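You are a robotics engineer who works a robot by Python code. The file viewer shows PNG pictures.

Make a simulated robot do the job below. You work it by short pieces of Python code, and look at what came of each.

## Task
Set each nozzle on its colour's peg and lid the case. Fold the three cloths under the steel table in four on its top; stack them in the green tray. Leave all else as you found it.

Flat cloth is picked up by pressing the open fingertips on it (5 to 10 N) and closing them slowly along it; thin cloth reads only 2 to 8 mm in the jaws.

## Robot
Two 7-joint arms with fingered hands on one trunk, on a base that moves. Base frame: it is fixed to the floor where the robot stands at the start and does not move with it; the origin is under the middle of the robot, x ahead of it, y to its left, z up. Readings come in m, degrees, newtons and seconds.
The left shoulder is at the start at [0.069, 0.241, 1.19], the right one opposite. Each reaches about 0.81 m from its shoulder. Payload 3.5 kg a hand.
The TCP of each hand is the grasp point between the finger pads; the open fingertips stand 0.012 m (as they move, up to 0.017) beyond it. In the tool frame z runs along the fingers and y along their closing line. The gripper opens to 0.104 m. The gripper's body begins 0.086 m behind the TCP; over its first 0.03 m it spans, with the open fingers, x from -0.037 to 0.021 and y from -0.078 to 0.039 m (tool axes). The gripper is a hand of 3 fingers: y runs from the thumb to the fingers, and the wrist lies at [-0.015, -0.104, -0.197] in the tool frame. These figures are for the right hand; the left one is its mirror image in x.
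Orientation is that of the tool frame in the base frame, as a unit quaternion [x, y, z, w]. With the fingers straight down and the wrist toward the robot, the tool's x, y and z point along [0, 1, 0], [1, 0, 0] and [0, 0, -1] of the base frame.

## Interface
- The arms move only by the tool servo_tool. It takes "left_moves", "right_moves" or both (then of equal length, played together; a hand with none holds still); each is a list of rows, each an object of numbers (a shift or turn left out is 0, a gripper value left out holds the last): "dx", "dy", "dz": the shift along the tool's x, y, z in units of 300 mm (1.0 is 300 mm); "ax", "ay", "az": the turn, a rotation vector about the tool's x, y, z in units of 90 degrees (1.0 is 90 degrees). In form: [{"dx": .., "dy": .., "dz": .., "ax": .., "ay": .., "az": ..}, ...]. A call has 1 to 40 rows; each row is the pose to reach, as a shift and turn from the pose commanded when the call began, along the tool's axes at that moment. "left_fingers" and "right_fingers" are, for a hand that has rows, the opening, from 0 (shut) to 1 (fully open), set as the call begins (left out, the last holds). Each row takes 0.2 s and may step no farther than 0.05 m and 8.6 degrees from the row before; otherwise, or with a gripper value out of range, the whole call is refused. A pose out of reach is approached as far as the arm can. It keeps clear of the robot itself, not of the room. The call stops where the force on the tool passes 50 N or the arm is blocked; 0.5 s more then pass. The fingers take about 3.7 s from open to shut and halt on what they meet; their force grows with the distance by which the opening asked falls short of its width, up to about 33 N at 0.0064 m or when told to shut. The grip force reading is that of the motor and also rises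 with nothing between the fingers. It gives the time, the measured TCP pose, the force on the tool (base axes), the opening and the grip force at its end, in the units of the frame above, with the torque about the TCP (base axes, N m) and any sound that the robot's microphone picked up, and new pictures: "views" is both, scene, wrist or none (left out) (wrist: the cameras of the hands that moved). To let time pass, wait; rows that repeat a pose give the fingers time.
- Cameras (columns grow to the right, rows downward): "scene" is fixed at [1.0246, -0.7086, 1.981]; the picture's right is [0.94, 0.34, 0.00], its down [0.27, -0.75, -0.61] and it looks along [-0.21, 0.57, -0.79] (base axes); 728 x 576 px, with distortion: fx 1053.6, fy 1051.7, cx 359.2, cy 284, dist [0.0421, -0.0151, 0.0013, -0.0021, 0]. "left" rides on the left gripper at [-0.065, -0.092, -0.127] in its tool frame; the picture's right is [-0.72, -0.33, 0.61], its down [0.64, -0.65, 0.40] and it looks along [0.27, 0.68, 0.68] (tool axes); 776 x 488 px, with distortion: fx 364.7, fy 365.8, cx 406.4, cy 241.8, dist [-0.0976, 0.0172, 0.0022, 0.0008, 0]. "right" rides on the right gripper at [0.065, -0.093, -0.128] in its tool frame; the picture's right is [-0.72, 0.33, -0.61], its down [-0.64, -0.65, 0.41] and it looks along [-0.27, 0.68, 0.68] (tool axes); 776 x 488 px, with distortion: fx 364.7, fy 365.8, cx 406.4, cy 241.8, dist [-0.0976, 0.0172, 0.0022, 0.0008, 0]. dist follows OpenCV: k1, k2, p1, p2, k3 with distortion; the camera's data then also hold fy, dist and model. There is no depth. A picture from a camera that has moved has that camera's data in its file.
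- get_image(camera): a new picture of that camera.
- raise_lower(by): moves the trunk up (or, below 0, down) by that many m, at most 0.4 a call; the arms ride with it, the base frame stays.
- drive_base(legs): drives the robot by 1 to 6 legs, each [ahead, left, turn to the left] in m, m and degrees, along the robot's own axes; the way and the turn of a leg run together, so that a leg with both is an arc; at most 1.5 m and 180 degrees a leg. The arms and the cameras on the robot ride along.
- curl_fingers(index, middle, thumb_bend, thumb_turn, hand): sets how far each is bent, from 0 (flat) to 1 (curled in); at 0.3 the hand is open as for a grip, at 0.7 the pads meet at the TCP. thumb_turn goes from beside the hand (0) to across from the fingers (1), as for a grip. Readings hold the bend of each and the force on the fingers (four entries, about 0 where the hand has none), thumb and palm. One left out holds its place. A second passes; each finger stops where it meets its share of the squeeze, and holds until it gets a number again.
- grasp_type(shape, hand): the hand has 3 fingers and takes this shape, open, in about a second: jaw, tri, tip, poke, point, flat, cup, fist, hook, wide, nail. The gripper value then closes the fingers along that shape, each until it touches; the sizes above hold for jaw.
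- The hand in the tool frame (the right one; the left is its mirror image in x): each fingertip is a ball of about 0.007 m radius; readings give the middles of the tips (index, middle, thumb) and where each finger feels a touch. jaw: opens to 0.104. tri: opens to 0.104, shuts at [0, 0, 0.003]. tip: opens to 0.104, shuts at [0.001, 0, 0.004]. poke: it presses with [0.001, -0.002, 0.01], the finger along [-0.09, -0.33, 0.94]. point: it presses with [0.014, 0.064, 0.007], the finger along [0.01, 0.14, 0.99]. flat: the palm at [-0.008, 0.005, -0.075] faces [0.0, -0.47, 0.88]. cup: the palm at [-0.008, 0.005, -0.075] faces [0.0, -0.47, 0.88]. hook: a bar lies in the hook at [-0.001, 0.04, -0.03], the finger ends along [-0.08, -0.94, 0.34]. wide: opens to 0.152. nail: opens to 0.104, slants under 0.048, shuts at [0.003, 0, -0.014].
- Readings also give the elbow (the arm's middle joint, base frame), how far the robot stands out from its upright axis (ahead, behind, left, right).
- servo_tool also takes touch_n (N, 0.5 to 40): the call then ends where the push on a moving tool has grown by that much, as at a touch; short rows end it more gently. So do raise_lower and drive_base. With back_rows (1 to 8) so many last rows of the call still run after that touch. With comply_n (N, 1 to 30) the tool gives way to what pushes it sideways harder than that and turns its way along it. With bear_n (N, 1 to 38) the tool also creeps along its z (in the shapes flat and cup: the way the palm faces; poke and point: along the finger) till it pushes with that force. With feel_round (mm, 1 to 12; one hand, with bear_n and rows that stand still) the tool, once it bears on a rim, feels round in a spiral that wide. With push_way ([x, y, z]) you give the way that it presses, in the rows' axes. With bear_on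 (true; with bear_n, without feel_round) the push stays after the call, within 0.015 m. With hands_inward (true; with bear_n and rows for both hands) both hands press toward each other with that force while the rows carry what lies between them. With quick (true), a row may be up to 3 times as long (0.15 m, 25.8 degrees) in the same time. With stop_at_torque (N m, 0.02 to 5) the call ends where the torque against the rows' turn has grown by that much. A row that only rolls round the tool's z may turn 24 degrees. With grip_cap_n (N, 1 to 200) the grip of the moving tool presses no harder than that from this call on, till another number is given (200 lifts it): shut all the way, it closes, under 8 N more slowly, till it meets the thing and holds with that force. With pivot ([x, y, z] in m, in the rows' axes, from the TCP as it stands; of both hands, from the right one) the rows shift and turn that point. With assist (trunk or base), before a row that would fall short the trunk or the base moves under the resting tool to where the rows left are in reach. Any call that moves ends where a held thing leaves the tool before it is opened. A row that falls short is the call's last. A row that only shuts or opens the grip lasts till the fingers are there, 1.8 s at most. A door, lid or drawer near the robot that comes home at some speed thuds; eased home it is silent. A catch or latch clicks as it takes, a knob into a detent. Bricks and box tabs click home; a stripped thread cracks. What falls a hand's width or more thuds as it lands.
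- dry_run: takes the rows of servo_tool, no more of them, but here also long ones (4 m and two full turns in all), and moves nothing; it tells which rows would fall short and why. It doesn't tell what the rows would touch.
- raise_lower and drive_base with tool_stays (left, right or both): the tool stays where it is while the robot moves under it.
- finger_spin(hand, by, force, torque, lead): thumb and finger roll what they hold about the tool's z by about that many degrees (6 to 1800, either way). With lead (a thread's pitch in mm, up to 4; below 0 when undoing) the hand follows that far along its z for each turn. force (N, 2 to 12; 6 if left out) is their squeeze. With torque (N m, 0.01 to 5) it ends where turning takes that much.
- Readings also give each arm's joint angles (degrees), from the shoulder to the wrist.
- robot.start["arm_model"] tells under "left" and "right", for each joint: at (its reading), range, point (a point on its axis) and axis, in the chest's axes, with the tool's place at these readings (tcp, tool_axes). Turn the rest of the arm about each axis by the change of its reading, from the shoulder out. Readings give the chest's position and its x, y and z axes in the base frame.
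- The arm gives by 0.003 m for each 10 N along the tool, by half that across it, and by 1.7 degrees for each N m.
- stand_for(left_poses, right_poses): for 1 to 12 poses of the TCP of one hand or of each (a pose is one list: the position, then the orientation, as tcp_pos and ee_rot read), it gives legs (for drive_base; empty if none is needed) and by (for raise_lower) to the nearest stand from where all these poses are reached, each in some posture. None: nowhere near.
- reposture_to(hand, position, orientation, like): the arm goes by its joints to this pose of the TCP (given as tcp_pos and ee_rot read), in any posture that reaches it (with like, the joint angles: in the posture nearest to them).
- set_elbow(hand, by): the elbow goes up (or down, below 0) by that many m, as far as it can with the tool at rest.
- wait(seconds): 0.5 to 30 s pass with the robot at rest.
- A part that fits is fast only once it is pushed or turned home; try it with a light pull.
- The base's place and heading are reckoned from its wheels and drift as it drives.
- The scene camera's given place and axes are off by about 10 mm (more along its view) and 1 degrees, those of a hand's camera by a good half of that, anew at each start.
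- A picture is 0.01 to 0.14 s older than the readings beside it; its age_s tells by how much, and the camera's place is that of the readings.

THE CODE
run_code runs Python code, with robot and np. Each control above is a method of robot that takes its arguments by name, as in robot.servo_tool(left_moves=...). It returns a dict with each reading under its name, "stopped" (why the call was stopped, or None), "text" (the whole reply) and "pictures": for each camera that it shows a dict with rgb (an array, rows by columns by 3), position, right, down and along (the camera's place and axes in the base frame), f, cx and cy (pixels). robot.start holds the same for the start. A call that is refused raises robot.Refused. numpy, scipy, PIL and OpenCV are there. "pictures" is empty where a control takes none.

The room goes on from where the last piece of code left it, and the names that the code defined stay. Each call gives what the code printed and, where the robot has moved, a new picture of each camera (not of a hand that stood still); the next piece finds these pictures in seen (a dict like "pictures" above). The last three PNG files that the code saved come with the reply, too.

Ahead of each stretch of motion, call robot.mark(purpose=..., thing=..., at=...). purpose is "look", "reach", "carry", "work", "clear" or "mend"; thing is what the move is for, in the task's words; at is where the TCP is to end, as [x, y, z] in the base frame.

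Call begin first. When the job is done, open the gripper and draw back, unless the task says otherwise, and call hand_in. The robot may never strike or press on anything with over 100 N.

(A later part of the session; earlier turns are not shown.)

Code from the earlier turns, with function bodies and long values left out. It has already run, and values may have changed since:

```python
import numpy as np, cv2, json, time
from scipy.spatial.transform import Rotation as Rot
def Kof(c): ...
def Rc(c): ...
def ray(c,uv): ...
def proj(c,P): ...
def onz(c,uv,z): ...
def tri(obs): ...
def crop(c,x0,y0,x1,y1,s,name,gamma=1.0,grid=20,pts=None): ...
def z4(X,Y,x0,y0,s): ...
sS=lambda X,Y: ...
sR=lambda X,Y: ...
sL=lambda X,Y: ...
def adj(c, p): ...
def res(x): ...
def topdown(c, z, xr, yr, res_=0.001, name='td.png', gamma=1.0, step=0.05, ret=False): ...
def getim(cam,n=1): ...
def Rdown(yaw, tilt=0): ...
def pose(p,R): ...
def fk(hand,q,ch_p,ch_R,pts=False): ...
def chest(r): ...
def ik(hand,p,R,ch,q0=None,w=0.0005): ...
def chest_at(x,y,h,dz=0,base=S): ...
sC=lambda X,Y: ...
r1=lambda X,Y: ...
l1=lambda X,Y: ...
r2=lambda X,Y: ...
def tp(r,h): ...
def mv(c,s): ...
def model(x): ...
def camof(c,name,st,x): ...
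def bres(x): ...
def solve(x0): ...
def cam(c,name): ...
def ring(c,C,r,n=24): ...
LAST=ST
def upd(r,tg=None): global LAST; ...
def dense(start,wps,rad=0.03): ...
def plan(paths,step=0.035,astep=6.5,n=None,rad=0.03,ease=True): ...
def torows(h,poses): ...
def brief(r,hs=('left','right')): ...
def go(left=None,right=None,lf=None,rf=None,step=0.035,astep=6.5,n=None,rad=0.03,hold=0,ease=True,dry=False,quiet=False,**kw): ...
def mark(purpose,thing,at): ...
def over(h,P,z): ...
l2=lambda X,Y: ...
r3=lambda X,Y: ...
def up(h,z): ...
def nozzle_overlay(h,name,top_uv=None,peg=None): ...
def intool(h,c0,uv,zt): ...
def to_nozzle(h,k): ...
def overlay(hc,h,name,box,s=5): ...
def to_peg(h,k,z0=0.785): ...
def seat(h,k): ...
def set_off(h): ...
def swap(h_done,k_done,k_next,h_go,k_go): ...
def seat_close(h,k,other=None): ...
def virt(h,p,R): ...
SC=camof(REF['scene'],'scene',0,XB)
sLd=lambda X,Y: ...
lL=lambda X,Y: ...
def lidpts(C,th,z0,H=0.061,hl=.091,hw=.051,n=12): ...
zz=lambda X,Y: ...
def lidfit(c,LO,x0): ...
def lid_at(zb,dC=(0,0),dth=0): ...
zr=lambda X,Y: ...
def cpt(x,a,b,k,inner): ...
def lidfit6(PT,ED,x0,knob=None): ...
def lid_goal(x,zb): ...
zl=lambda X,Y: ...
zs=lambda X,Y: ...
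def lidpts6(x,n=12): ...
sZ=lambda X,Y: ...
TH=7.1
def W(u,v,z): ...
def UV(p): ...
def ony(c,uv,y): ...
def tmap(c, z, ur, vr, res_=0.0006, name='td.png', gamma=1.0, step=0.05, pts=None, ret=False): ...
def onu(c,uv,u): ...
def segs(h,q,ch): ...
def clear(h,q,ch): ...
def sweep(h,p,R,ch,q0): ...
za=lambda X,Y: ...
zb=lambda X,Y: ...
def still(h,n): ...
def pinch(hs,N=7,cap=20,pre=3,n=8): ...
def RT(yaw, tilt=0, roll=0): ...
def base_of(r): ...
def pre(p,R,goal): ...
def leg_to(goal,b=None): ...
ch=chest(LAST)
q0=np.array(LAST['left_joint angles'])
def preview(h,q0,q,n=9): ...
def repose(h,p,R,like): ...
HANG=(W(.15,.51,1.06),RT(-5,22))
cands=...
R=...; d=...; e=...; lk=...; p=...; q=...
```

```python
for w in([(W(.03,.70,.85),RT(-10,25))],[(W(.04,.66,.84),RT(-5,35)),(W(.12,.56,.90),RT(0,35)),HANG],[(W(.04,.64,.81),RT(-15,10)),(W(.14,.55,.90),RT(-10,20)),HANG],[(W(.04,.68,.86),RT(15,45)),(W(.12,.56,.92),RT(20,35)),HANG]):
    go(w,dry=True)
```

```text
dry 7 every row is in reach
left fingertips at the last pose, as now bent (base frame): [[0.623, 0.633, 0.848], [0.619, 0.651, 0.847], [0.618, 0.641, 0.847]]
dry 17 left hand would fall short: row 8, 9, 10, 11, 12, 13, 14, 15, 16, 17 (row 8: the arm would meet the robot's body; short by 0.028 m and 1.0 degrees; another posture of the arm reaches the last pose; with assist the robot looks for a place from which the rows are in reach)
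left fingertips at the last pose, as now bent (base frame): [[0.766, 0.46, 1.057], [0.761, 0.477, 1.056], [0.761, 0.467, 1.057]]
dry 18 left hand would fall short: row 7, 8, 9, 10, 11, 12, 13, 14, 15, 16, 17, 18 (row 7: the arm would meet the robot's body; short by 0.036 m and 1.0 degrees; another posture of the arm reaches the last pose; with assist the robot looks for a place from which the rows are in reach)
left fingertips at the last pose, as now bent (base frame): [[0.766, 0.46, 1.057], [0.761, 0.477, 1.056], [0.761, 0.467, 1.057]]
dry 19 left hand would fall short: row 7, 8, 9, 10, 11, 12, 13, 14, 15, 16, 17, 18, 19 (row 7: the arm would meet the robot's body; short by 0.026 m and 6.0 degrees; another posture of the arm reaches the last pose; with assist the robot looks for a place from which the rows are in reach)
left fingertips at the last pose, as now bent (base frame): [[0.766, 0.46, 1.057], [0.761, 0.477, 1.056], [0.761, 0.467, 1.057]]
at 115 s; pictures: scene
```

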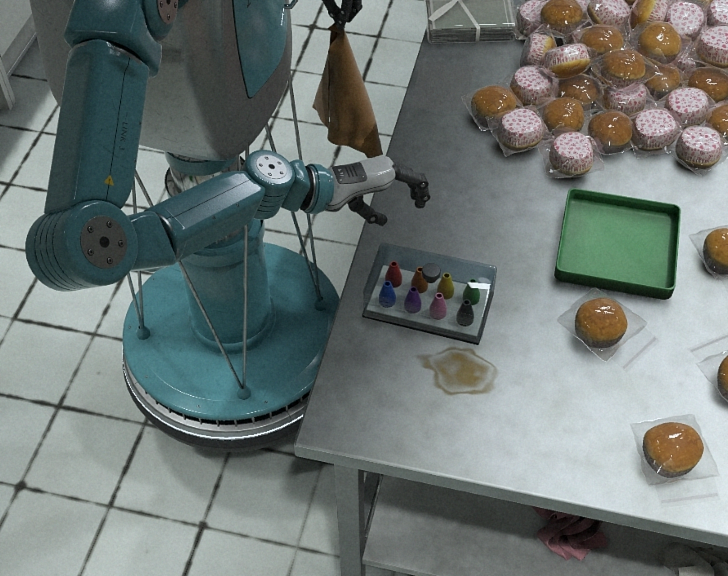

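```python
mark('carry','orange cloth',HANG[0])
r=go([(W(.03,.70,.85),RT(-10,25))],step=0.025)
print(UV(r['left_elbow']))
ch=chest(LAST);q0=np.array(LAST['left_joint angles'])
cands=[(W(.12,.54,.95),RT(-8,28),[10,22,-50,132,-35,-70,47]),(W(.075,.56,.89),RT(-10,25),[0,25,-50,135,-40,-60,50])]
for p,R,lk in cands:
    q,e,a=ik('left',p,R,ch,lk);print(np.round(q),e);preview('left',q0,q,7)
```

```text
t 117.4 stopped: None
  left tcp [0.6193, 0.6405, 0.8502] F [-0.5, 0.5, 0.1] gap 0.0 grip 20.4 ff [0.0, 0.1, 0.1, 0.0, 0.1, 0.1] q [ -38.   -1.    7.  137. -152.   34.  152.]
   ["left joints allow a turn about the tool's z of: [290.0, 0.0]"]
[-0.4216  0.7171  0.9991]
[ 11.  18. -50. 135. -29. -77.  44.] 2.414424379939077e-09
   [0.0299 0.7    0.8499] [ 0.4243 -0.0191 -0.9053] (0.167, 'hand0')
   [0.1019 0.6395 0.9644] [ 0.7922 -0.1259 -0.597 ] (0.249, 'cam0')
   [0.1317 0.6228 1.0581] [ 0.9465 -0.1206 -0.2992] (0.272, 'wrist0')
   [0.1496 0.6248 1.0971] [ 0.9765 -0.0496 -0.2094] (0.287, 'wrist0')
   [0.1652 0.6123 1.0795] [ 0.934  -0.023  -0.3563] (0.298, 'elbow0')
   [0.1616 0.5757 1.0228] [ 0.7726 -0.0515 -0.6327] (0.27, 'elbow0')
   [0.12 0.54 0.95] [ 0.4694 -0.0074 -0.8829] (0.25, 'elbow0')
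[ -1.  25. -49. 135. -34. -66.  48.] 1.6812655628495667e-09
   [0.0299 0.7    0.8499] [ 0.4243 -0.0191 -0.9053] (0.167, 'hand0')
   [0.0882 0.6374 0.945 ] [ 0.7482 -0.1402 -0.6484] (0.241, 'hand0')
   [0.113  0.6124 1.0219] [ 0.9009 -0.1718 -0.3985] (0.264, 'wrist0')
   [0.1267 0.6085 1.0524] [ 0.9409 -0.13   -0.3124] (0.271, 'wrist0')
   [0.135  0.6007 1.0308] [ 0.8975 -0.0922 -0.4312] (0.278, 'wrist0')
   [0.1235 0.5794 0.969 ] [ 0.7317 -0.0812 -0.6767] (0.267, 'hand0')
   [0.075 0.56  0.89 ] [ 0.422  -0.0214 -0.9063] (0.207, 'hand0')
at 118 s; pictures: scene, left
```

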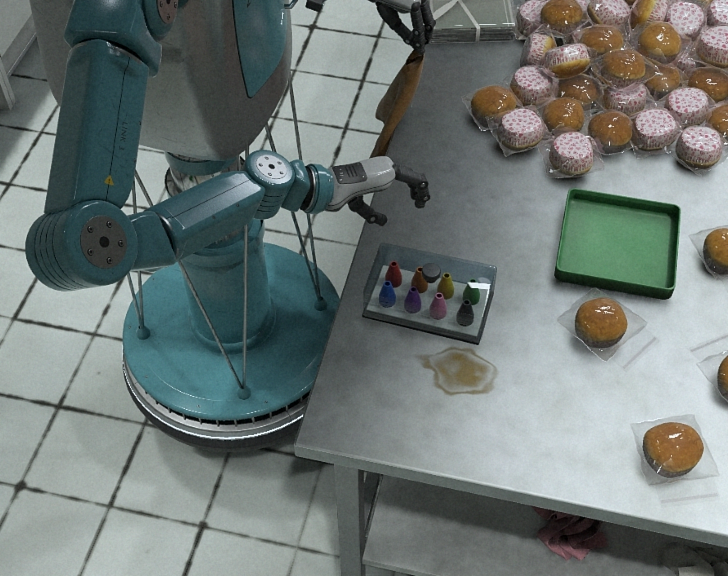

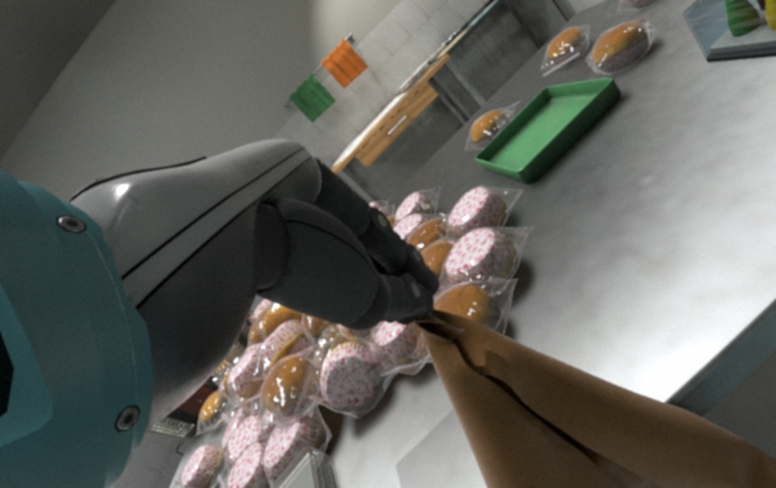

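```python
cands=[(W(.15,.51,1.06),RT(-5,35),[25,15,-50,135,-30,-85,45]),(W(.12,.54,.98),RT(-8,35),[10,22,-50,135,-35,-65,47]),(W(.09,.58,.92),RT(-10,35),[-10,25,-40,138,-40,-45,50])]
for p,R,lk in cands:
    q,e,a=ik('left',p,R,ch,lk);print(np.round(q),e)
    try:
        r=repose('left',p,R,lk);break
    except robot.Refused as ex: print(ex)
```

```text
[ 29.   7. -54. 137. -31. -94.  39.] 3.413429552838553e-09
it found no way there; nothing moved
[  9.  18. -51. 138. -36. -74.  44.] 2.4041686666194932e-09
it found no way there; nothing moved
[-10.  24. -39. 137. -39. -52.  47.] 1.521294049932918e-09
it found no way there; nothing moved
at 118 s; pictures: scene
```

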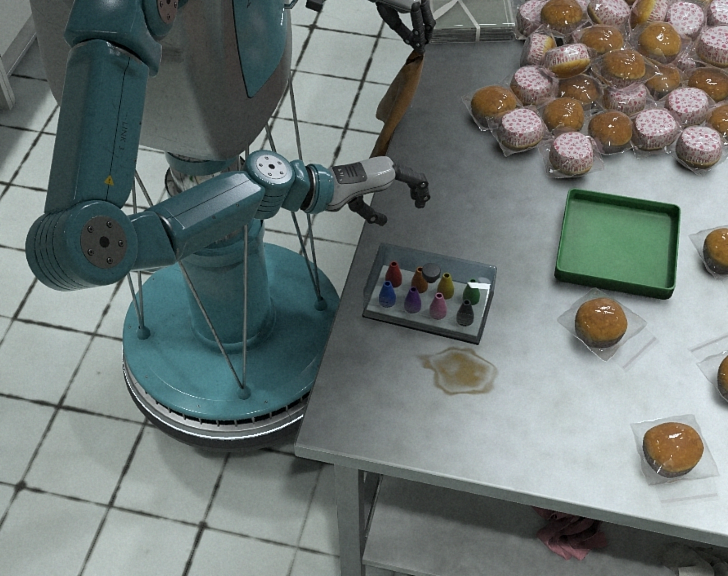

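```python
cands=[(W(.20,.52,.95),RT(-5,25),[20,15,-40,115,-20,-70,35]),(W(.20,.54,.88),RT(-5,35),[10,15,-35,115,-30,-45,40]),(W(.12,.56,.82),RT(-5,30),[-10,15,-30,120,-30,-35,40])]
for p,R,lk in cands:
    q,e,a=ik('left',p,R,ch,lk);print(np.round(q),e);preview('left',q0,q,7)
    try:
        r=repose('left',p,R,lk);break
    except robot.Refused as ex: print(ex)
```

```text
[ 20.   7. -42. 119. -23. -76.  38.] 2.0402784562875866e-09
   [0.0299 0.7    0.8499] [ 0.4243 -0.0191 -0.9053] (0.167, 'hand0')
   [0.1114 0.6469 0.952 ] [ 0.7862 -0.1098 -0.608 ] (0.238, 'cam0')
   [0.1569 0.6371 1.0359] [ 0.941  -0.0703 -0.3308] (0.253, 'wrist0')
   [0.1907 0.6403 1.0684] [ 0.9634  0.0227 -0.2669] (0.267, 'wrist0')
   [0.2198 0.6219 1.0509] [ 0.903  0.047 -0.427] (0.27, 'elbow0')
   [0.2285 0.5732 1.0042] [ 0.7253 -0.0011 -0.6884] (0.241, 'elbow0')
   [0.2  0.52 0.95] [ 0.4223  0.0155 -0.9063] (0.225, 'elbow0')
it found no way there; nothing moved
[  5.   7. -36. 111. -40. -47.  46.] 3.481547300733719e-09
   [0.0299 0.7    0.8499] [ 0.4243 -0.0191 -0.9053] (0.167, 'hand0')
   [0.0902 0.6454 0.9086] [ 0.6906 -0.1209 -0.713 ] (0.21, 'hand0')
   [0.1324 0.6191 0.96  ] [ 0.8441 -0.1368 -0.5183] (0.227, 'cam0')
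   [0.1651 0.6089 0.9839] [ 0.9001 -0.0866 -0.4269] (0.223, 'wrist0')
   [0.1916 0.5974 0.9736] [ 0.8775 -0.0287 -0.4786] (0.222, 'wrist0')
   [0.2063 0.5735 0.9348] [ 0.7713  0.0001 -0.6363] (0.224, 'wrist0')
   [0.2  0.54 0.88] [ 0.5731  0.021  -0.8191] (0.19, 'hand0')
it found no way there; nothing moved
[-14.   5. -30. 114. -45. -36.  43.] 4.946954918479384e-09
   [0.0299 0.7    0.8499] [ 0.4243 -0.0191 -0.9053] (0.167, 'hand0')
   [0.0716 0.6508 0.8909] [ 0.6426 -0.1069 -0.7587] (0.195, 'hand0')
   [0.1017 0.6263 0.9251] [ 0.7816 -0.1202 -0.612 ] (0.215, 'cam0')
   [0.1239 0.6175 0.9367] [ 0.8369 -0.0717 -0.5425] (0.21, 'cam0')
   [0.1382 0.6101 0.9191] [ 0.8103 -0.0102 -0.5859] (0.199, 'cam0')
   [0.1394 0.5921 0.8762] [ 0.6977  0.0207 -0.716 ] (0.177, 'hand0')
   [0.12 0.56 0.82] [ 0.4996  0.0183 -0.866 ] (0.134, 'hand0')
it found no way there; nothing moved
at 118 s; pictures: scene
```

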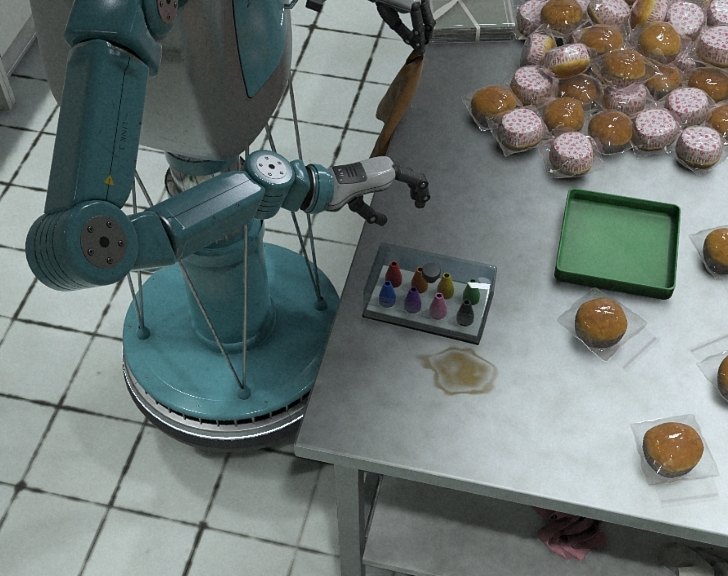

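```python
import itertools
def dryq(h,w,**k):
    pl=plan({h:w},**k)[h]
    if len(pl)>40: return 'too long',len(pl)
    return robot.dry_run(**{h+'_moves':torows(h,pl)})['text'].split('\n')[0],len(pl)
ok=[]
for y1,t1,y2,t2 in itertools.product((-35,-20),(45,55,65),(-15,5),(40,55)):
    w=[(W(.06,.66,.90),RT(y1,t1)),(W(.11,.58,.96),RT(y2,t2)),HANG]
    t,n=dryq('left',w)
    print(y1,t1,y2,t2,n,t[:150])
```

```text
-35 45 -15 40 14 left hand would fall short: row 9, 10, 11, 12, 13, 14 (row 9: the arm would meet the robot's body; short by 0.026 m and 5.0 degrees; another posture o
-35 45 -15 55 16 left hand would fall short: row 10, 11, 12, 13, 14, 15, 16 (row 10: the arm would meet the robot's body; short by 0.021 m and 3.0 degrees; another pos
-35 45 5 40 17 left hand would fall short: row 9, 10, 11, 12, 13, 14, 15, 16, 17 (row 9: the arm would meet the robot's body; short by 0.003 m and 1.0 degrees; anoth
-35 45 5 55 19 left hand would fall short: row 10, 11, 12, 13, 14, 15, 16, 17, 18, 19 (row 10: the arm would meet the robot's body; short by 0.004 m and 2.0 degrees;
-35 55 -15 40 15 every row is in reach
-35 55 -15 55 16 every row is in reach
-35 55 5 40 18 left hand would fall short: row 11, 12, 13, 14, 15, 16, 17, 18 (row 11: the arm would meet the robot's body; short by 0.015 m and 6.0 degrees; another
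-35 55 5 55 19 left hand would fall short: row 11, 12, 13, 14, 15, 16, 17, 18, 19 (row 11: the arm would meet the robot's body; short by 0.005 m and 2.0 degrees; ano
-35 65 -15 40 18 every row is in reach
-35 65 -15 55 18 every row is in reach
-35 65 5 40 20 left hand would fall short: row 15, 16, 17, 18, 19, 20 (row 15: the arm would meet the robot's body; short by 0.006 m and 2.0 degrees; another posture
-35 65 5 55 21 left hand would fall short: row 15, 16, 17, 18, 19, 20, 21 (row 15: the arm would meet the robot's body; short by 0.019 m and 4.0 degrees; another pos
-20 45 -15 40 12 left hand would fall short: row 7, 8, 9, 10, 11, 12 (row 7: the arm would meet the robot's body; short by 0.033 m and 2.0 degrees; another posture of 
-20 45 -15 55 14 left hand would fall short: row 8, 9, 10, 11, 12, 13, 14 (row 8: the arm would meet the robot's body; short by 0.019 m and 2.0 degrees; another postur
-20 45 5 40 13 left hand would fall short: row 6, 7, 8, 9, 10, 11, 12, 13 (row 6: the arm would meet the robot's body; short by 0.013 m and 3.0 degrees; another post
-20 45 5 55 15 left hand would fall short: row 7, 8, 9, 10, 11, 12, 13, 14, 15 (row 7: the arm would meet the robot's body; short by 0.02 m and 5.0 degrees; another 
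-20 55 -15 40 14 left hand would fall short: row 9, 10, 11, 12, 13, 14 (row 9: the arm would meet the robot's body; short by 0.035 m and 5.0 degrees; another posture o
-20 55 -15 55 15 left hand would fall short: row 9, 10, 11, 12, 13, 14, 15 (row 9: the arm would meet the robot's body; short by 0.014 m and 1.0 degrees; another postu
-20 55 5 40 15 left hand would fall short: row 8, 9, 10, 11, 12, 13, 14, 15 (row 8: the arm would meet the robot's body; short by 0.011 m and 3.0 degrees; another po
-20 55 5 55 16 left hand would fall short: row 10, 11, 12, 13, 14, 15, 16 (row 10: the arm would meet the robot's body; short by 0.007 m and 1.0 degrees; another pos
-20 65 -15 40 16 left hand would fall short: row 11, 12, 13, 14, 15, 16 (row 11: the arm would meet the robot's body; short by 0.027 m and 6.0 degrees; another posture
-20 65 -15 55 17 left hand would fall short: row 11, 12, 13, 14, 15, 16, 17 (row 11: the arm would meet the robot's body; short by 0.015 m and 3.0 degrees; another pos
-20 65 5 40 17 left hand would fall short: row 10, 11, 12, 13, 14, 15, 16, 17 (row 10: the arm would meet the robot's body; short by 0.008 m and 2.0 degrees; another
-20 65 5 55 18 left hand would fall short: row 11, 12, 13, 14, 15, 16, 17, 18 (row 11: the arm would meet the robot's body; short by 0.017 m and 4.0 degrees; another
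at 118 s; pictures: scene
```

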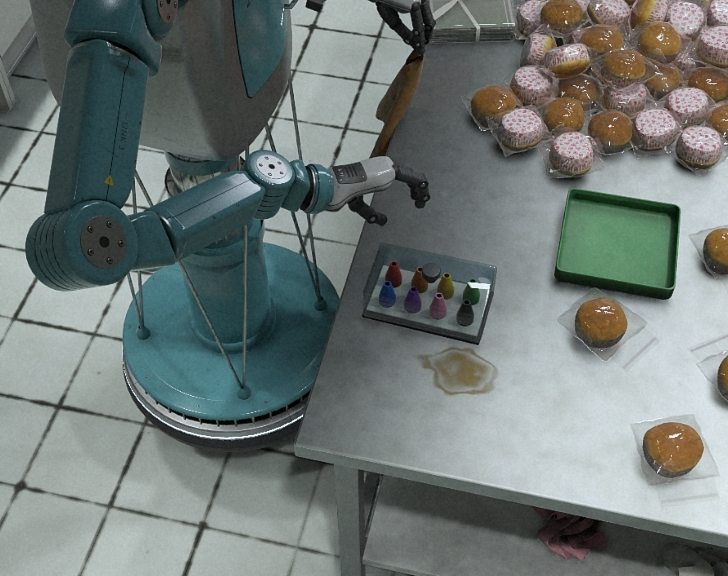

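```python
w=[(W(.06,.66,.90),RT(-35,60)),(W(.11,.58,.96),RT(-17,48)),HANG]
t,n=dryq('left',w);print(t,n)
assert 'every' in t
mark('carry','orange cloth',HANG[0])
r=go(w)
print(UV(r['left_elbow']))
```

```text
every row is in reach 16
t 122.2 stopped: None
  left tcp [0.7617, 0.4668, 1.06] F [-0.2, -0.1, -0.2] gap 0.0 grip 19.5 ff [0.0, 0.1, 0.1, 0.0, 0.0, 0.0] q [  34.    0.  -46.  134.  -19. -108.   32.]
   ["left joints allow a turn about the tool's z of: [270.0, -20.0]"]
[-0.0722  0.6988  0.98  ]
at 123 s; pictures: scene, left
```

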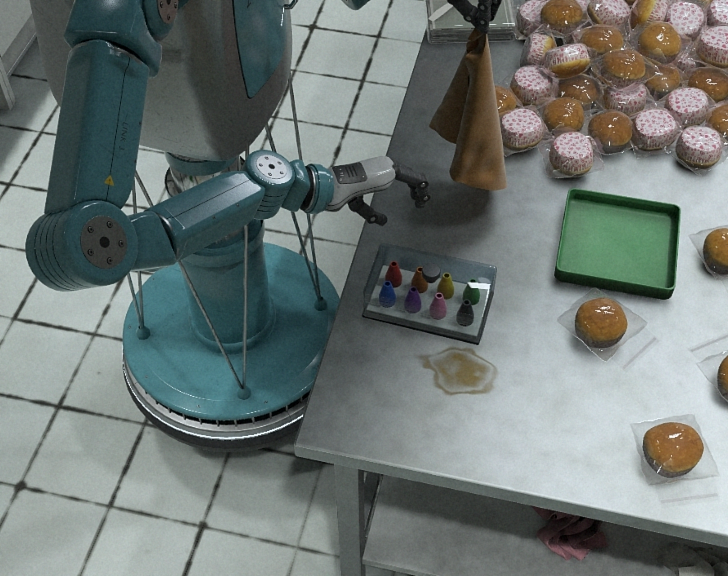

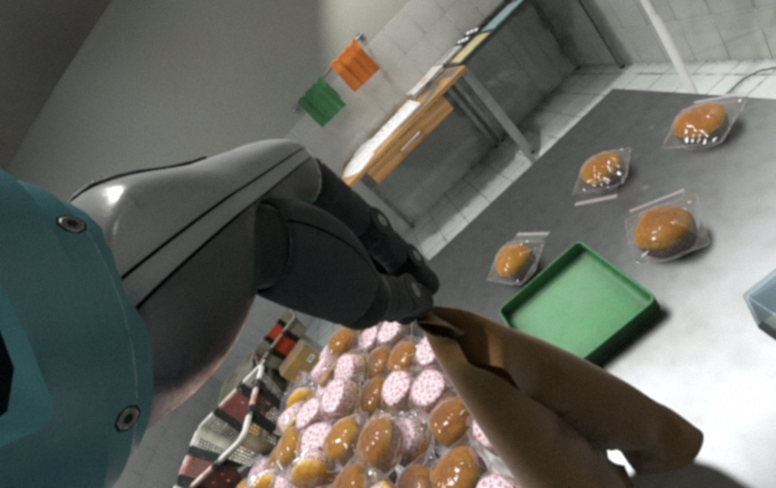

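```python
r=robot.wait(seconds=2);upd(r)
cs=getim('scene',3);cl=getim('left',3);cr=getim('right',3)
crop(cs,400,20,540,220,6,'s.png',0.7);crop(cl,400,280,740,488,4,'l.png',0.6);crop(cr,100,0,460,300,4,'r.png',0.6)
```

```text
at 128 s; pictures: scene, s.png, l.png, r.png
```

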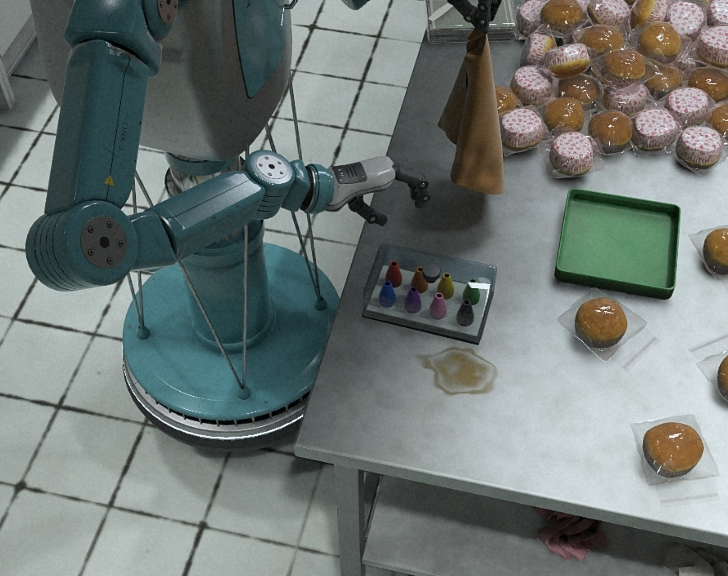

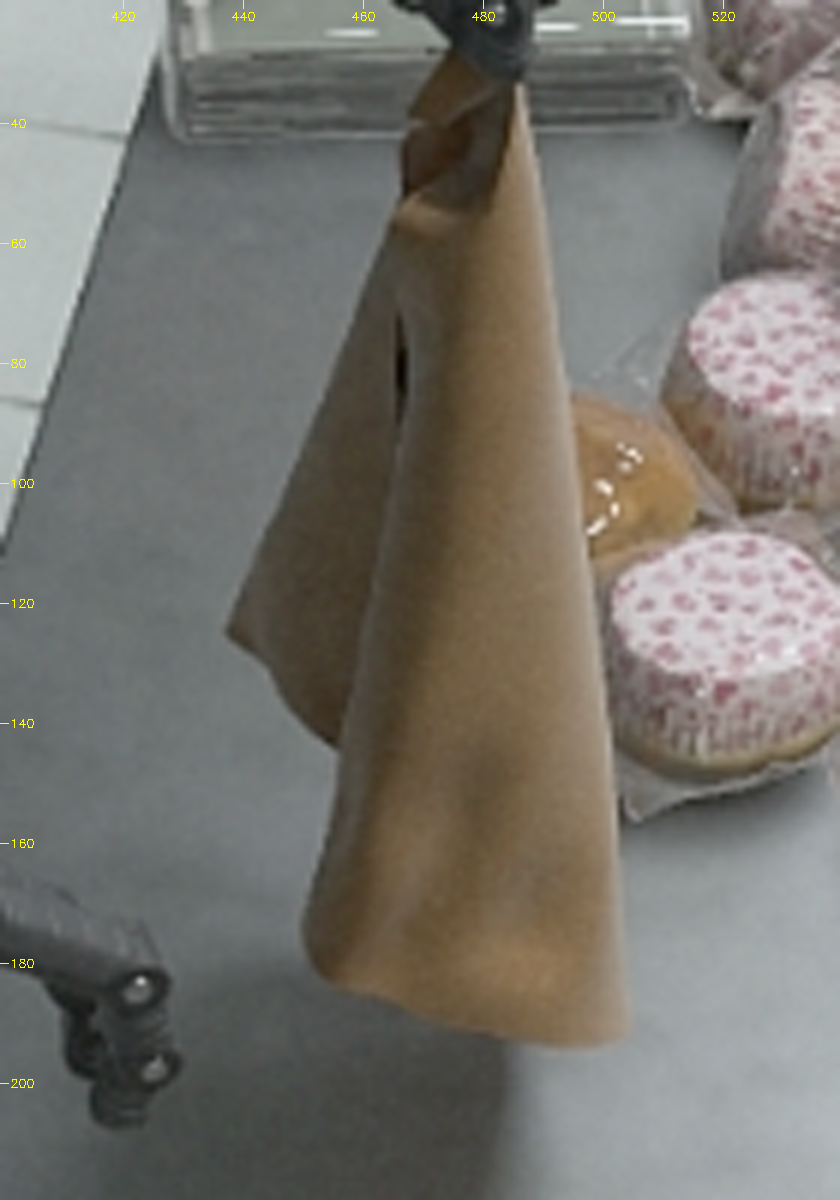

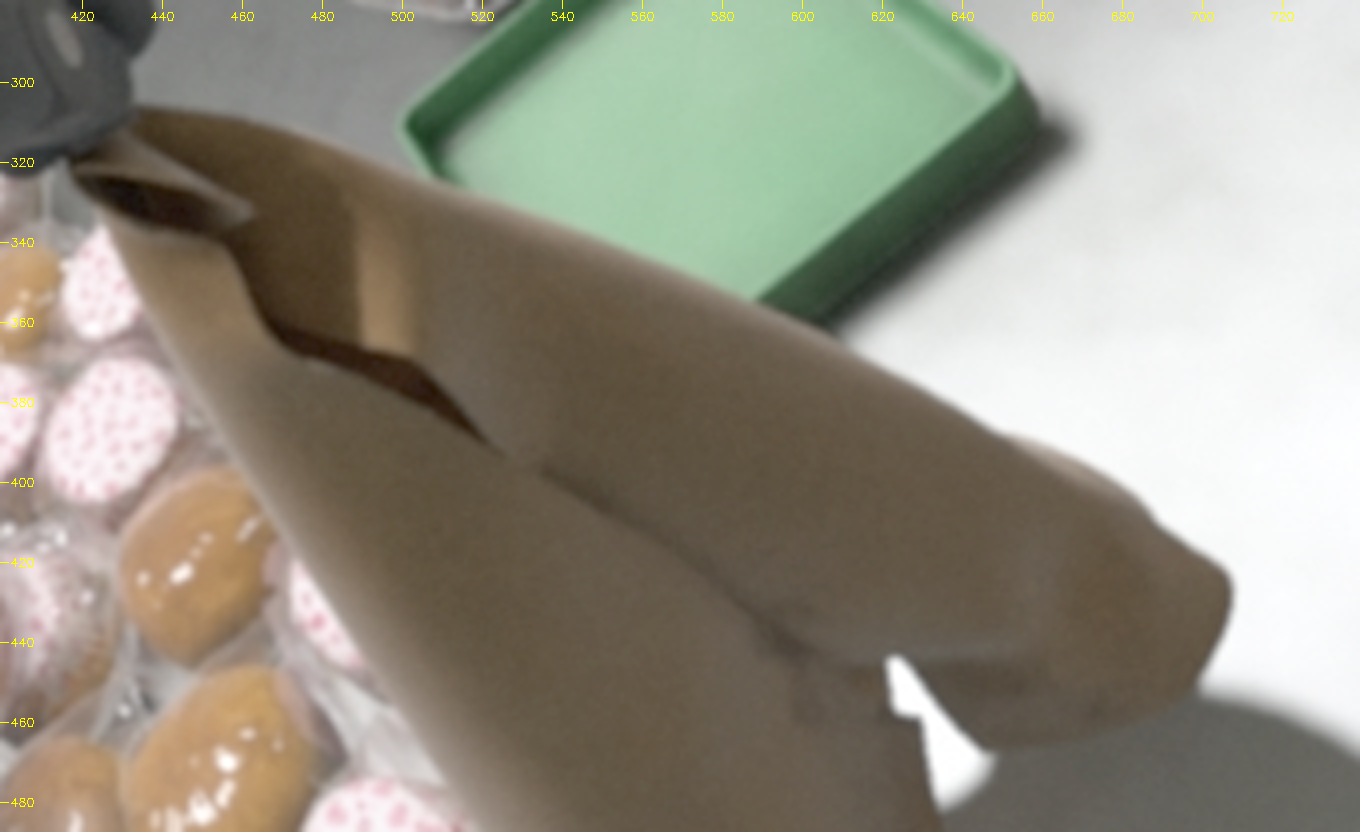

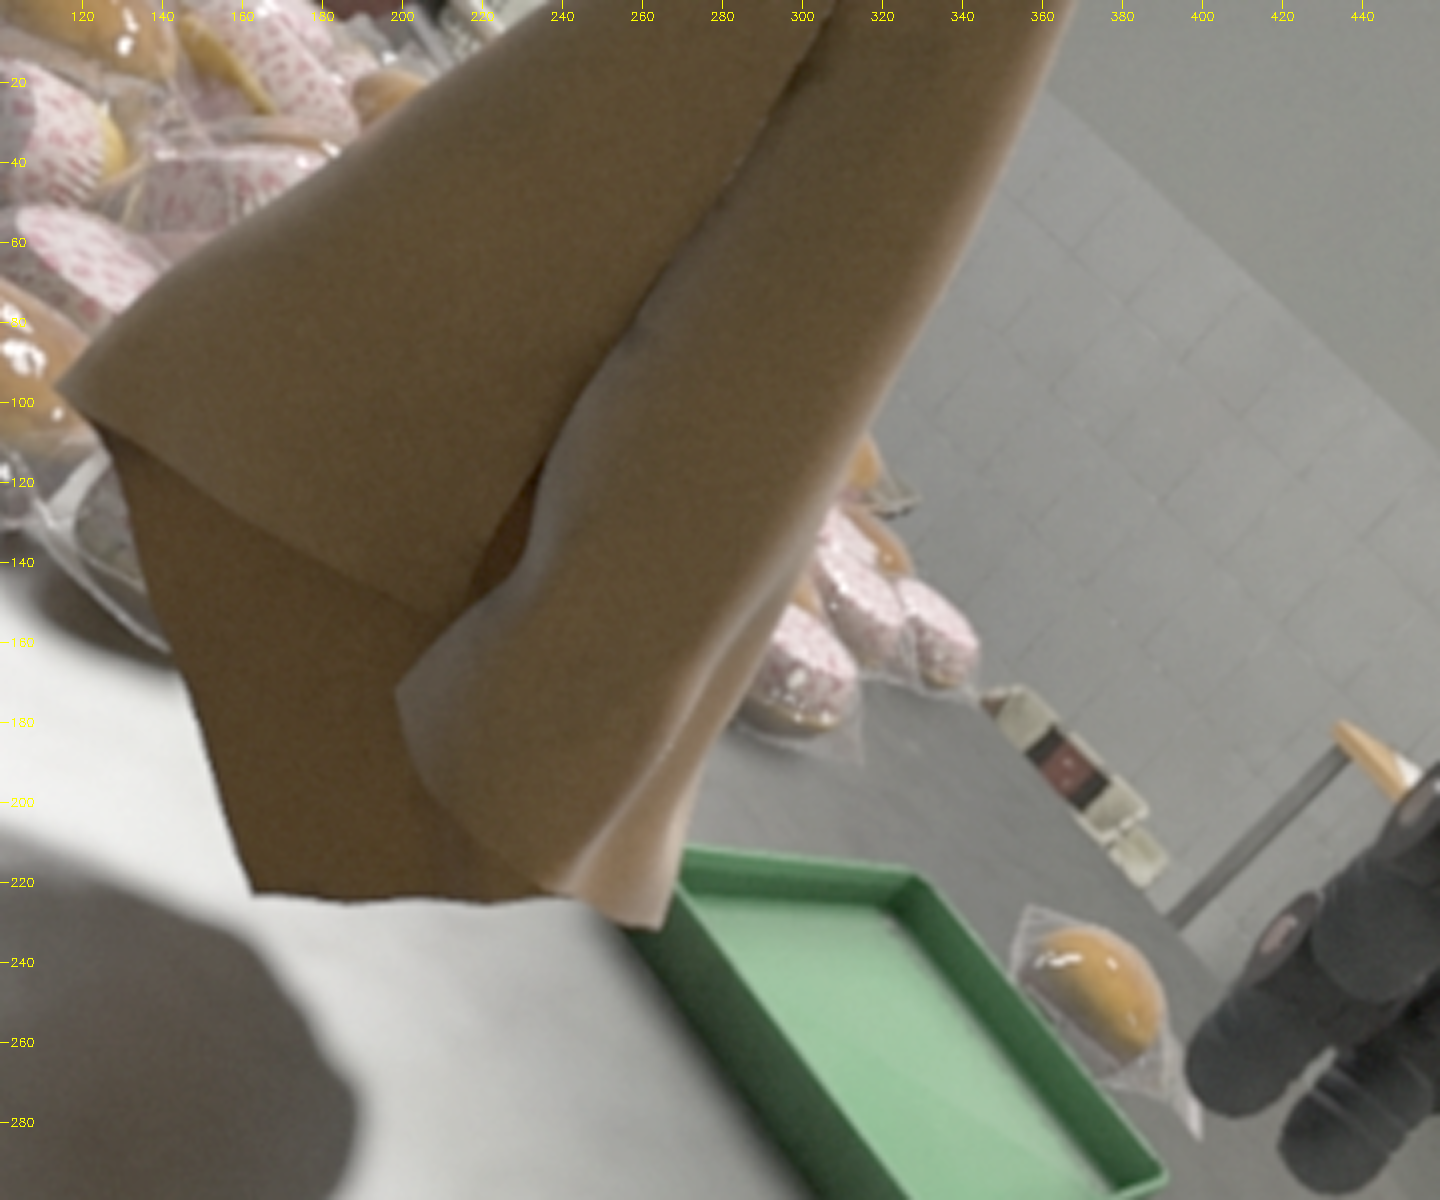

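```python
CR_,CL_=cam(cr,'right'),cam(cl,'left')
zr=lambda X,Y:z4(X,Y,100,0,4); zl=lambda X,Y:z4(X,Y,400,280,4); zs=lambda X,Y:z4(X,Y,400,20,6)
def epi(c1,uv,c2,d0=.15,d1=.5,n=15):
    o,d=ray(c1,uv); P=np.array([o+d*t for t in np.linspace(d0,d1,n)]); return P,proj(c2,P)
for nm,uv in(('Rcorner',zr(395,692)),('Lcorner',zr(455,620)),('bottom',zr(252,893)),('Lfold',zr(52,390)),('Rfold',zr(660,928))):
    P,a=epi(CR_,uv,CL_,.24,.40,9);_,b=epi(CR_,uv,SC,.24,.40,9)
    print(nm)
    for p,x,y in zip(P,a,b): print('  ',UV(p),np.round((x-[400,280])*4),np.round((y-[400,20])*6))
a=getim('right',1);time.sleep(.5);b=getim('right',1)
d=np.abs(cv2.GaussianBlur(a['rgb'],(5,5),0).astype(int)-cv2.GaussianBlur(b['rgb'],(5,5),0)).max(2);print((d>25).sum())
cr2=getim('right',4);crop(cr2,100,0,400,260,5,'r.png',0.5)
cl2=getim('left',4);x=cl2['rgb'].astype(float);x=np.clip((x-25)*3.2,0,255).astype(np.uint8);crop(x,480,340,740,488,5,'l.png')
```

```text
Rcorner
   [0.0808 0.4351 0.8463] [1520.  792.] [104. 845.]
   [0.0935 0.4477 0.8374] [1379.  779.] [161. 844.]
   [0.1063 0.4603 0.8285] [1259.  770.] [218. 842.]
   [0.119  0.473  0.8196] [1154.  762.] [273. 841.]
   [0.1317 0.4856 0.8107] [1061.  755.] [328. 839.]
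   [0.1444 0.4982 0.8018] [979. 748.] [382. 838.]
   [0.1571 0.5108 0.7929] [905. 742.] [435. 836.]
   [0.1698 0.5235 0.784 ] [839. 737.] [488. 835.]
   [0.1825 0.5361 0.7752] [779. 731.] [539. 834.]
Lcorner
   [0.0854 0.4385 0.8585] [1450.  747.] [126. 805.]
   [0.0985 0.4514 0.8506] [1309.  736.] [185. 800.]
   [0.1116 0.4643 0.8427] [1188.  727.] [244. 795.]
   [0.1247 0.4772 0.8349] [1082.  719.] [302. 791.]
   [0.1378 0.4901 0.827 ] [988. 711.] [358. 786.]
   [0.1509 0.503  0.8191] [905. 704.] [414. 782.]
   [0.164  0.5159 0.8113] [830. 698.] [470. 778.]
   [0.1771 0.5288 0.8034] [763. 692.] [524. 773.]
   [0.1902 0.5417 0.7955] [703. 686.] [578. 769.]
bottom
   [0.0683 0.4228 0.8165] [1734.  897.] [ 42. 954.]
   [0.08   0.4344 0.8051] [1585.  880.] [ 94. 960.]
   [0.0916 0.446  0.7937] [1462.  867.] [146. 967.]
   [0.1033 0.4576 0.7824] [1357.  858.] [196. 973.]
   [0.115  0.4692 0.771 ] [1266.  851.] [246. 979.]
   [0.1267 0.4808 0.7596] [1185.  844.] [294. 985.]
   [0.1383 0.4924 0.7482] [1113.  839.] [342. 991.]
   [0.15   0.504  0.7369] [1048.  834.] [389. 997.]
   [0.1617 0.5156 0.7255] [989. 829.] [ 436. 1003.]
Lfold
   [0.041  0.4722 0.8565] [1585. 1272.] [-19. 692.]
   [0.0504 0.488  0.8485] [1401. 1244.] [ 29. 679.]
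   [0.0598 0.5037 0.8404] [1250. 1225.] [ 76. 666.]
   [0.0692 0.5194 0.8324] [1121. 1212.] [122. 654.]
   [0.0786 0.5351 0.8244] [1009. 1201.] [167. 642.]
   [0.088  0.5509 0.8163] [ 911. 1191.] [211. 630.]
   [0.0974 0.5666 0.8083] [ 823. 1183.] [255. 618.]
   [0.1067 0.5823 0.8003] [ 745. 1175.] [298. 606.]
   [0.1161 0.598  0.7922] [ 674. 1168.] [340. 595.]
Rfold
   [0.1099 0.3937 0.8411] [1566.  473.] [184. 994.]
   [0.125  0.4029 0.8318] [1441.  463.] [ 249. 1003.]
   [0.1401 0.412  0.8225] [1333.  454.] [ 313. 1013.]
   [0.1553 0.4212 0.8131] [1239.  446.] [ 376. 1022.]
   [0.1704 0.4304 0.8038] [1156.  439.] [ 438. 1032.]
   [0.1855 0.4396 0.7945] [1082.  433.] [ 499. 1041.]
   [0.2007 0.4488 0.7852] [1016.  428.] [ 559. 1050.]
   [0.2158 0.4579 0.7759] [956. 422.] [ 619. 1059.]
   [0.2309 0.4671 0.7666] [902. 418.] [ 678. 1068.]
0
at 128 s; pictures: r.png, l.png
```

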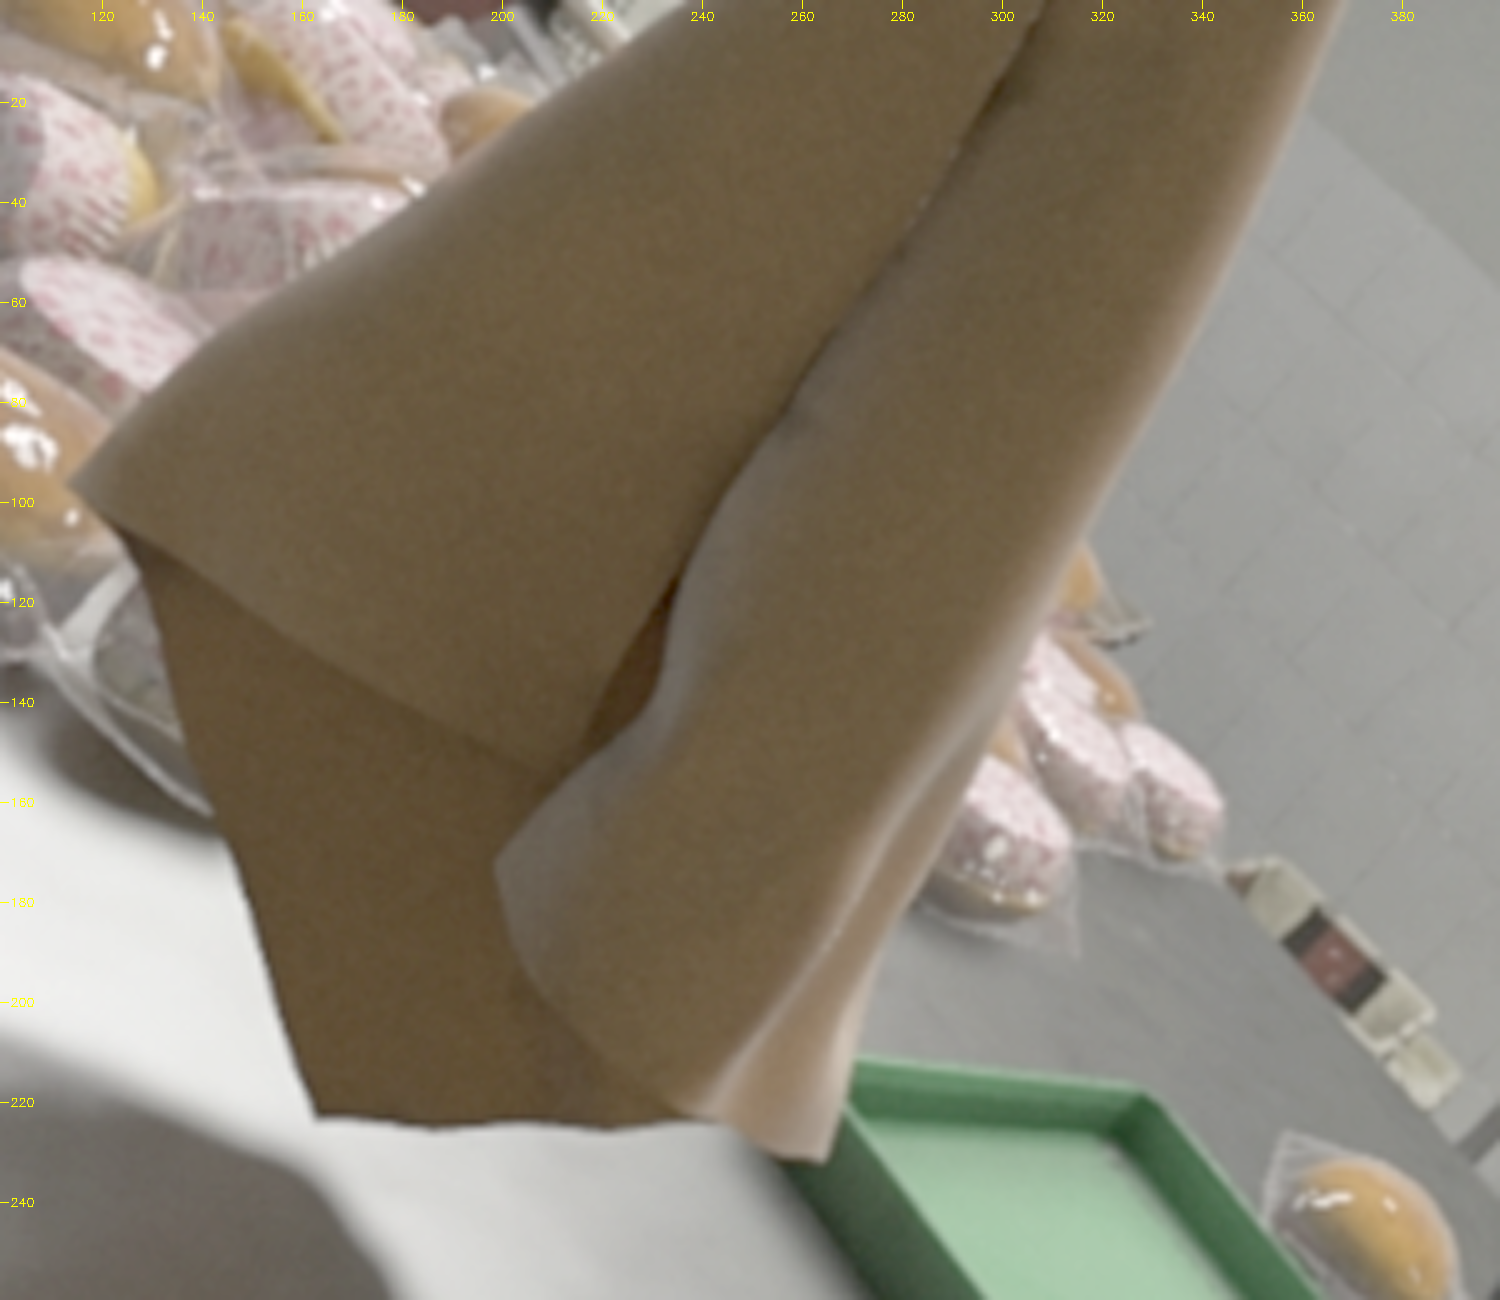

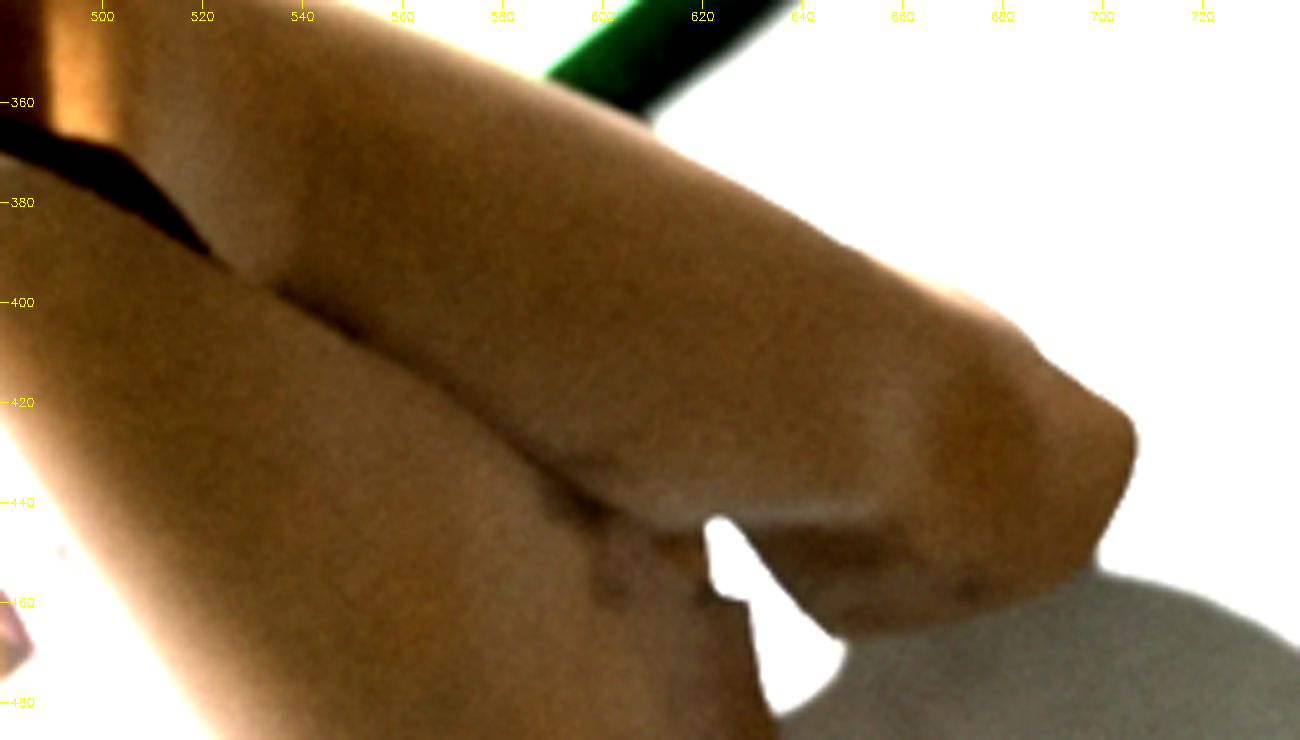

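```python
def rollpath(p0,R0,p1,psi,tilt0,roll,n=3):
    return None
HANG2=(W(.20,.49,1.115),RT(8,30))
print(dryq('left',[HANG2]))
ch=chest(LAST)
for psi,t0,ro in((20,35,145),(15,35,135),(25,35,135),(20,30,150)):
    Rg=RT(psi,t0,ro); Pp=W(.19,.46,.865)-Rg[:,2]*0.075
    w=[(W(.10,.35,.89),RT((30+psi)/2,t0,ro/2)),(Pp,Rg),(W(.19,.46,.865),Rg)]
    print(psi,t0,ro,UV(Pp),dryq('right',w))
    q=LAST['right_joint angles']
    for p,R in plan({'right':w})['right']: q,e,a=ik('right',p,R,ch,q)
    print(np.round(q),e,[np.round(UV(x),3) for x in fk('right',q,*ch,True)[2][[3,5]]],Rot.from_euler('z',-TH,degrees=True).as_matrix()@Rg)
```

```text
('every row is in reach', 4)
20 35 145 [0.1616 0.4122 0.8147] ('every row is in reach', 26)
[  8.  -4. -18.  56. 161. -46. -23.] 1.1274014688293883e-09 [array([-0.194,  0.27 ,  0.937]), array([0.019, 0.349, 0.773])] [[ 0.2802  0.8823  0.3783]
 [-0.7698 -0.029   0.6377]
 [ 0.5736 -0.4698  0.671 ]]
15 35 135 [0.1597 0.4069 0.8216] ('every row is in reach', 25)
[  6.  -5. -17.  61. 161. -41. -34.] 5.804389060926918e-10 [array([-0.207,  0.271,  0.936]), array([0.014, 0.349, 0.782])] [[ 0.183   0.8962  0.4041]
 [-0.683  -0.1797  0.7079]
 [ 0.7071 -0.4056  0.5792]]
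25 35 135 [0.1694 0.4024 0.8216] ('every row is in reach', 25)
[ 11.   3. -24.  59. 161. -43. -25.] 8.763496282730757e-10 [array([-0.182,  0.237,  0.937]), array([0.036, 0.321, 0.782])] [[ 0.2988  0.9138  0.275 ]
 [-0.6409 -0.0214  0.7674]
 [ 0.7071 -0.4056  0.5792]]
20 30 150 [0.1659 0.4167 0.8087] ('every row is in reach', 27)
[ 14.  -6. -16.  44. 161. -58. -20.] 2.8178324942792643e-09 [array([-0.166,  0.28 ,  0.943]), array([0.028, 0.352, 0.755])] [[ 0.2962  0.8993  0.3217]
 [-0.8138  0.0613  0.5779]
 [ 0.5    -0.433   0.75  ]]
at 128 s; pictures: scene
```

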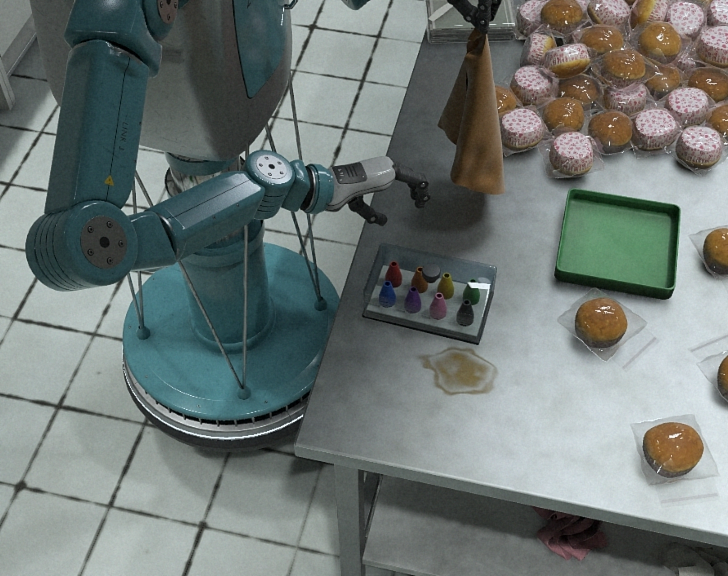

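```python
HANG2=(W(.20,.50,1.18),RT(3,36))
Rg=RT(15,42,140); Pp=W(.125,.43,.895)
wr=[(W(.10,.35,.91),RT(22,38,70)),(Pp,Rg)]
print(dryq('left',[HANG2]),dryq('right',wr+[(W(.19,.47,.93),Rg)]))
q=LAST['right_joint angles']
for p,R in plan({'right':wr})['right']:
    q,e,a=ik('right',p,R,ch,q);print(np.round(UV(p-R@[.015,.104,.197]),3),np.round(UV(p+R@[0,.07,-.07]),3),np.round(UV(p+R@[.065,-.093,-.128]),3))
mark('reach','orange cloth',W(.19,.47,.93))
r=go([HANG2],wr,rf=0.5,astep=7.5)
r=robot.wait(seconds=2);upd(r)
```

```text
('every row is in reach', 6) ('every row is in reach', 26)
[-0.074  0.188  1.008] [0.105 0.306 0.988] [-0.075  0.282  0.959]
[-0.07   0.184  1.004] [0.111 0.301 0.989] [-0.071  0.282  0.964]
[-0.067  0.18   0.999] [0.116 0.296 0.989] [-0.067  0.282  0.969]
[-0.063  0.178  0.992] [0.121 0.29  0.987] [-0.063  0.282  0.974]
[-0.061  0.176  0.986] [0.125 0.285 0.985] [-0.059  0.282  0.977]
[-0.059  0.175  0.978] [0.129 0.281 0.981] [-0.055  0.281  0.981]
[-0.057  0.175  0.97 ] [0.133 0.277 0.977] [-0.051  0.28   0.983]
[-0.056  0.176  0.961] [0.137 0.274 0.971] [-0.048  0.279  0.985]
[-0.055  0.178  0.952] [0.14  0.271 0.964] [-0.044  0.278  0.985]
[-0.054  0.181  0.942] [0.142 0.27  0.956] [-0.04   0.277  0.985]
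[-0.054  0.186  0.932] [0.144 0.269 0.948] [-0.037  0.276  0.984]
[-0.055  0.191  0.922] [0.146 0.27  0.938] [-0.034  0.276  0.982]
[-0.054  0.2    0.911] [0.148 0.273 0.928] [-0.03   0.278  0.979]
[-0.055  0.21   0.9  ] [0.149 0.278 0.917] [-0.026  0.28   0.975]
[-0.055  0.22   0.889] [0.15  0.284 0.906] [-0.023  0.282  0.97 ]
[-0.056  0.232  0.879] [0.151 0.291 0.894] [-0.02   0.285  0.964]
[-0.057  0.245  0.869] [0.151 0.299 0.882] [-0.017  0.288  0.957]
[-0.059  0.259  0.859] [0.151 0.308 0.87 ] [-0.015  0.292  0.95 ]
[-0.06   0.273  0.851] [0.151 0.318 0.859] [-0.013  0.297  0.943]
[-0.062  0.289  0.843] [0.15  0.33  0.848] [-0.011  0.302  0.935]
[-0.064  0.305  0.837] [0.149 0.342 0.838] [-0.009  0.307  0.928]
[-0.065  0.321  0.831] [0.148 0.355 0.828] [-0.007  0.314  0.92 ]
[-0.067  0.333  0.828] [0.147 0.365 0.822] [-0.007  0.319  0.914]
[-0.067  0.339  0.827] [0.146 0.37  0.819] [-0.006  0.321  0.912]
t 132.9 stopped: None
  left tcp [0.8125, 0.4632, 1.1804] F [0.1, 0.1, -0.5] gap 0.0 grip 20.0 ff [0.0, 0.1, 0.0, 0.0, 0.0, 0.0] q [  58.   -2.  -50.  125.  -21. -114.   41.]
  right tcp [0.7469, 0.3849, 0.8946] F [7.2, 1.7, 1.4] gap 0.0502 grip 0.1 ff [0.0, 0.1, 0.0, 0.1, 0.0, 0.1] q [-14.  -3. -16.  89. 161. -28. -30.]
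   ["left joints allow a turn about the tool's z of: [260.0, -30.0]", "right joints allow a turn about the tool's z of: [160.0, 0.0]"]
at 135 s; pictures: scene, right, left
```

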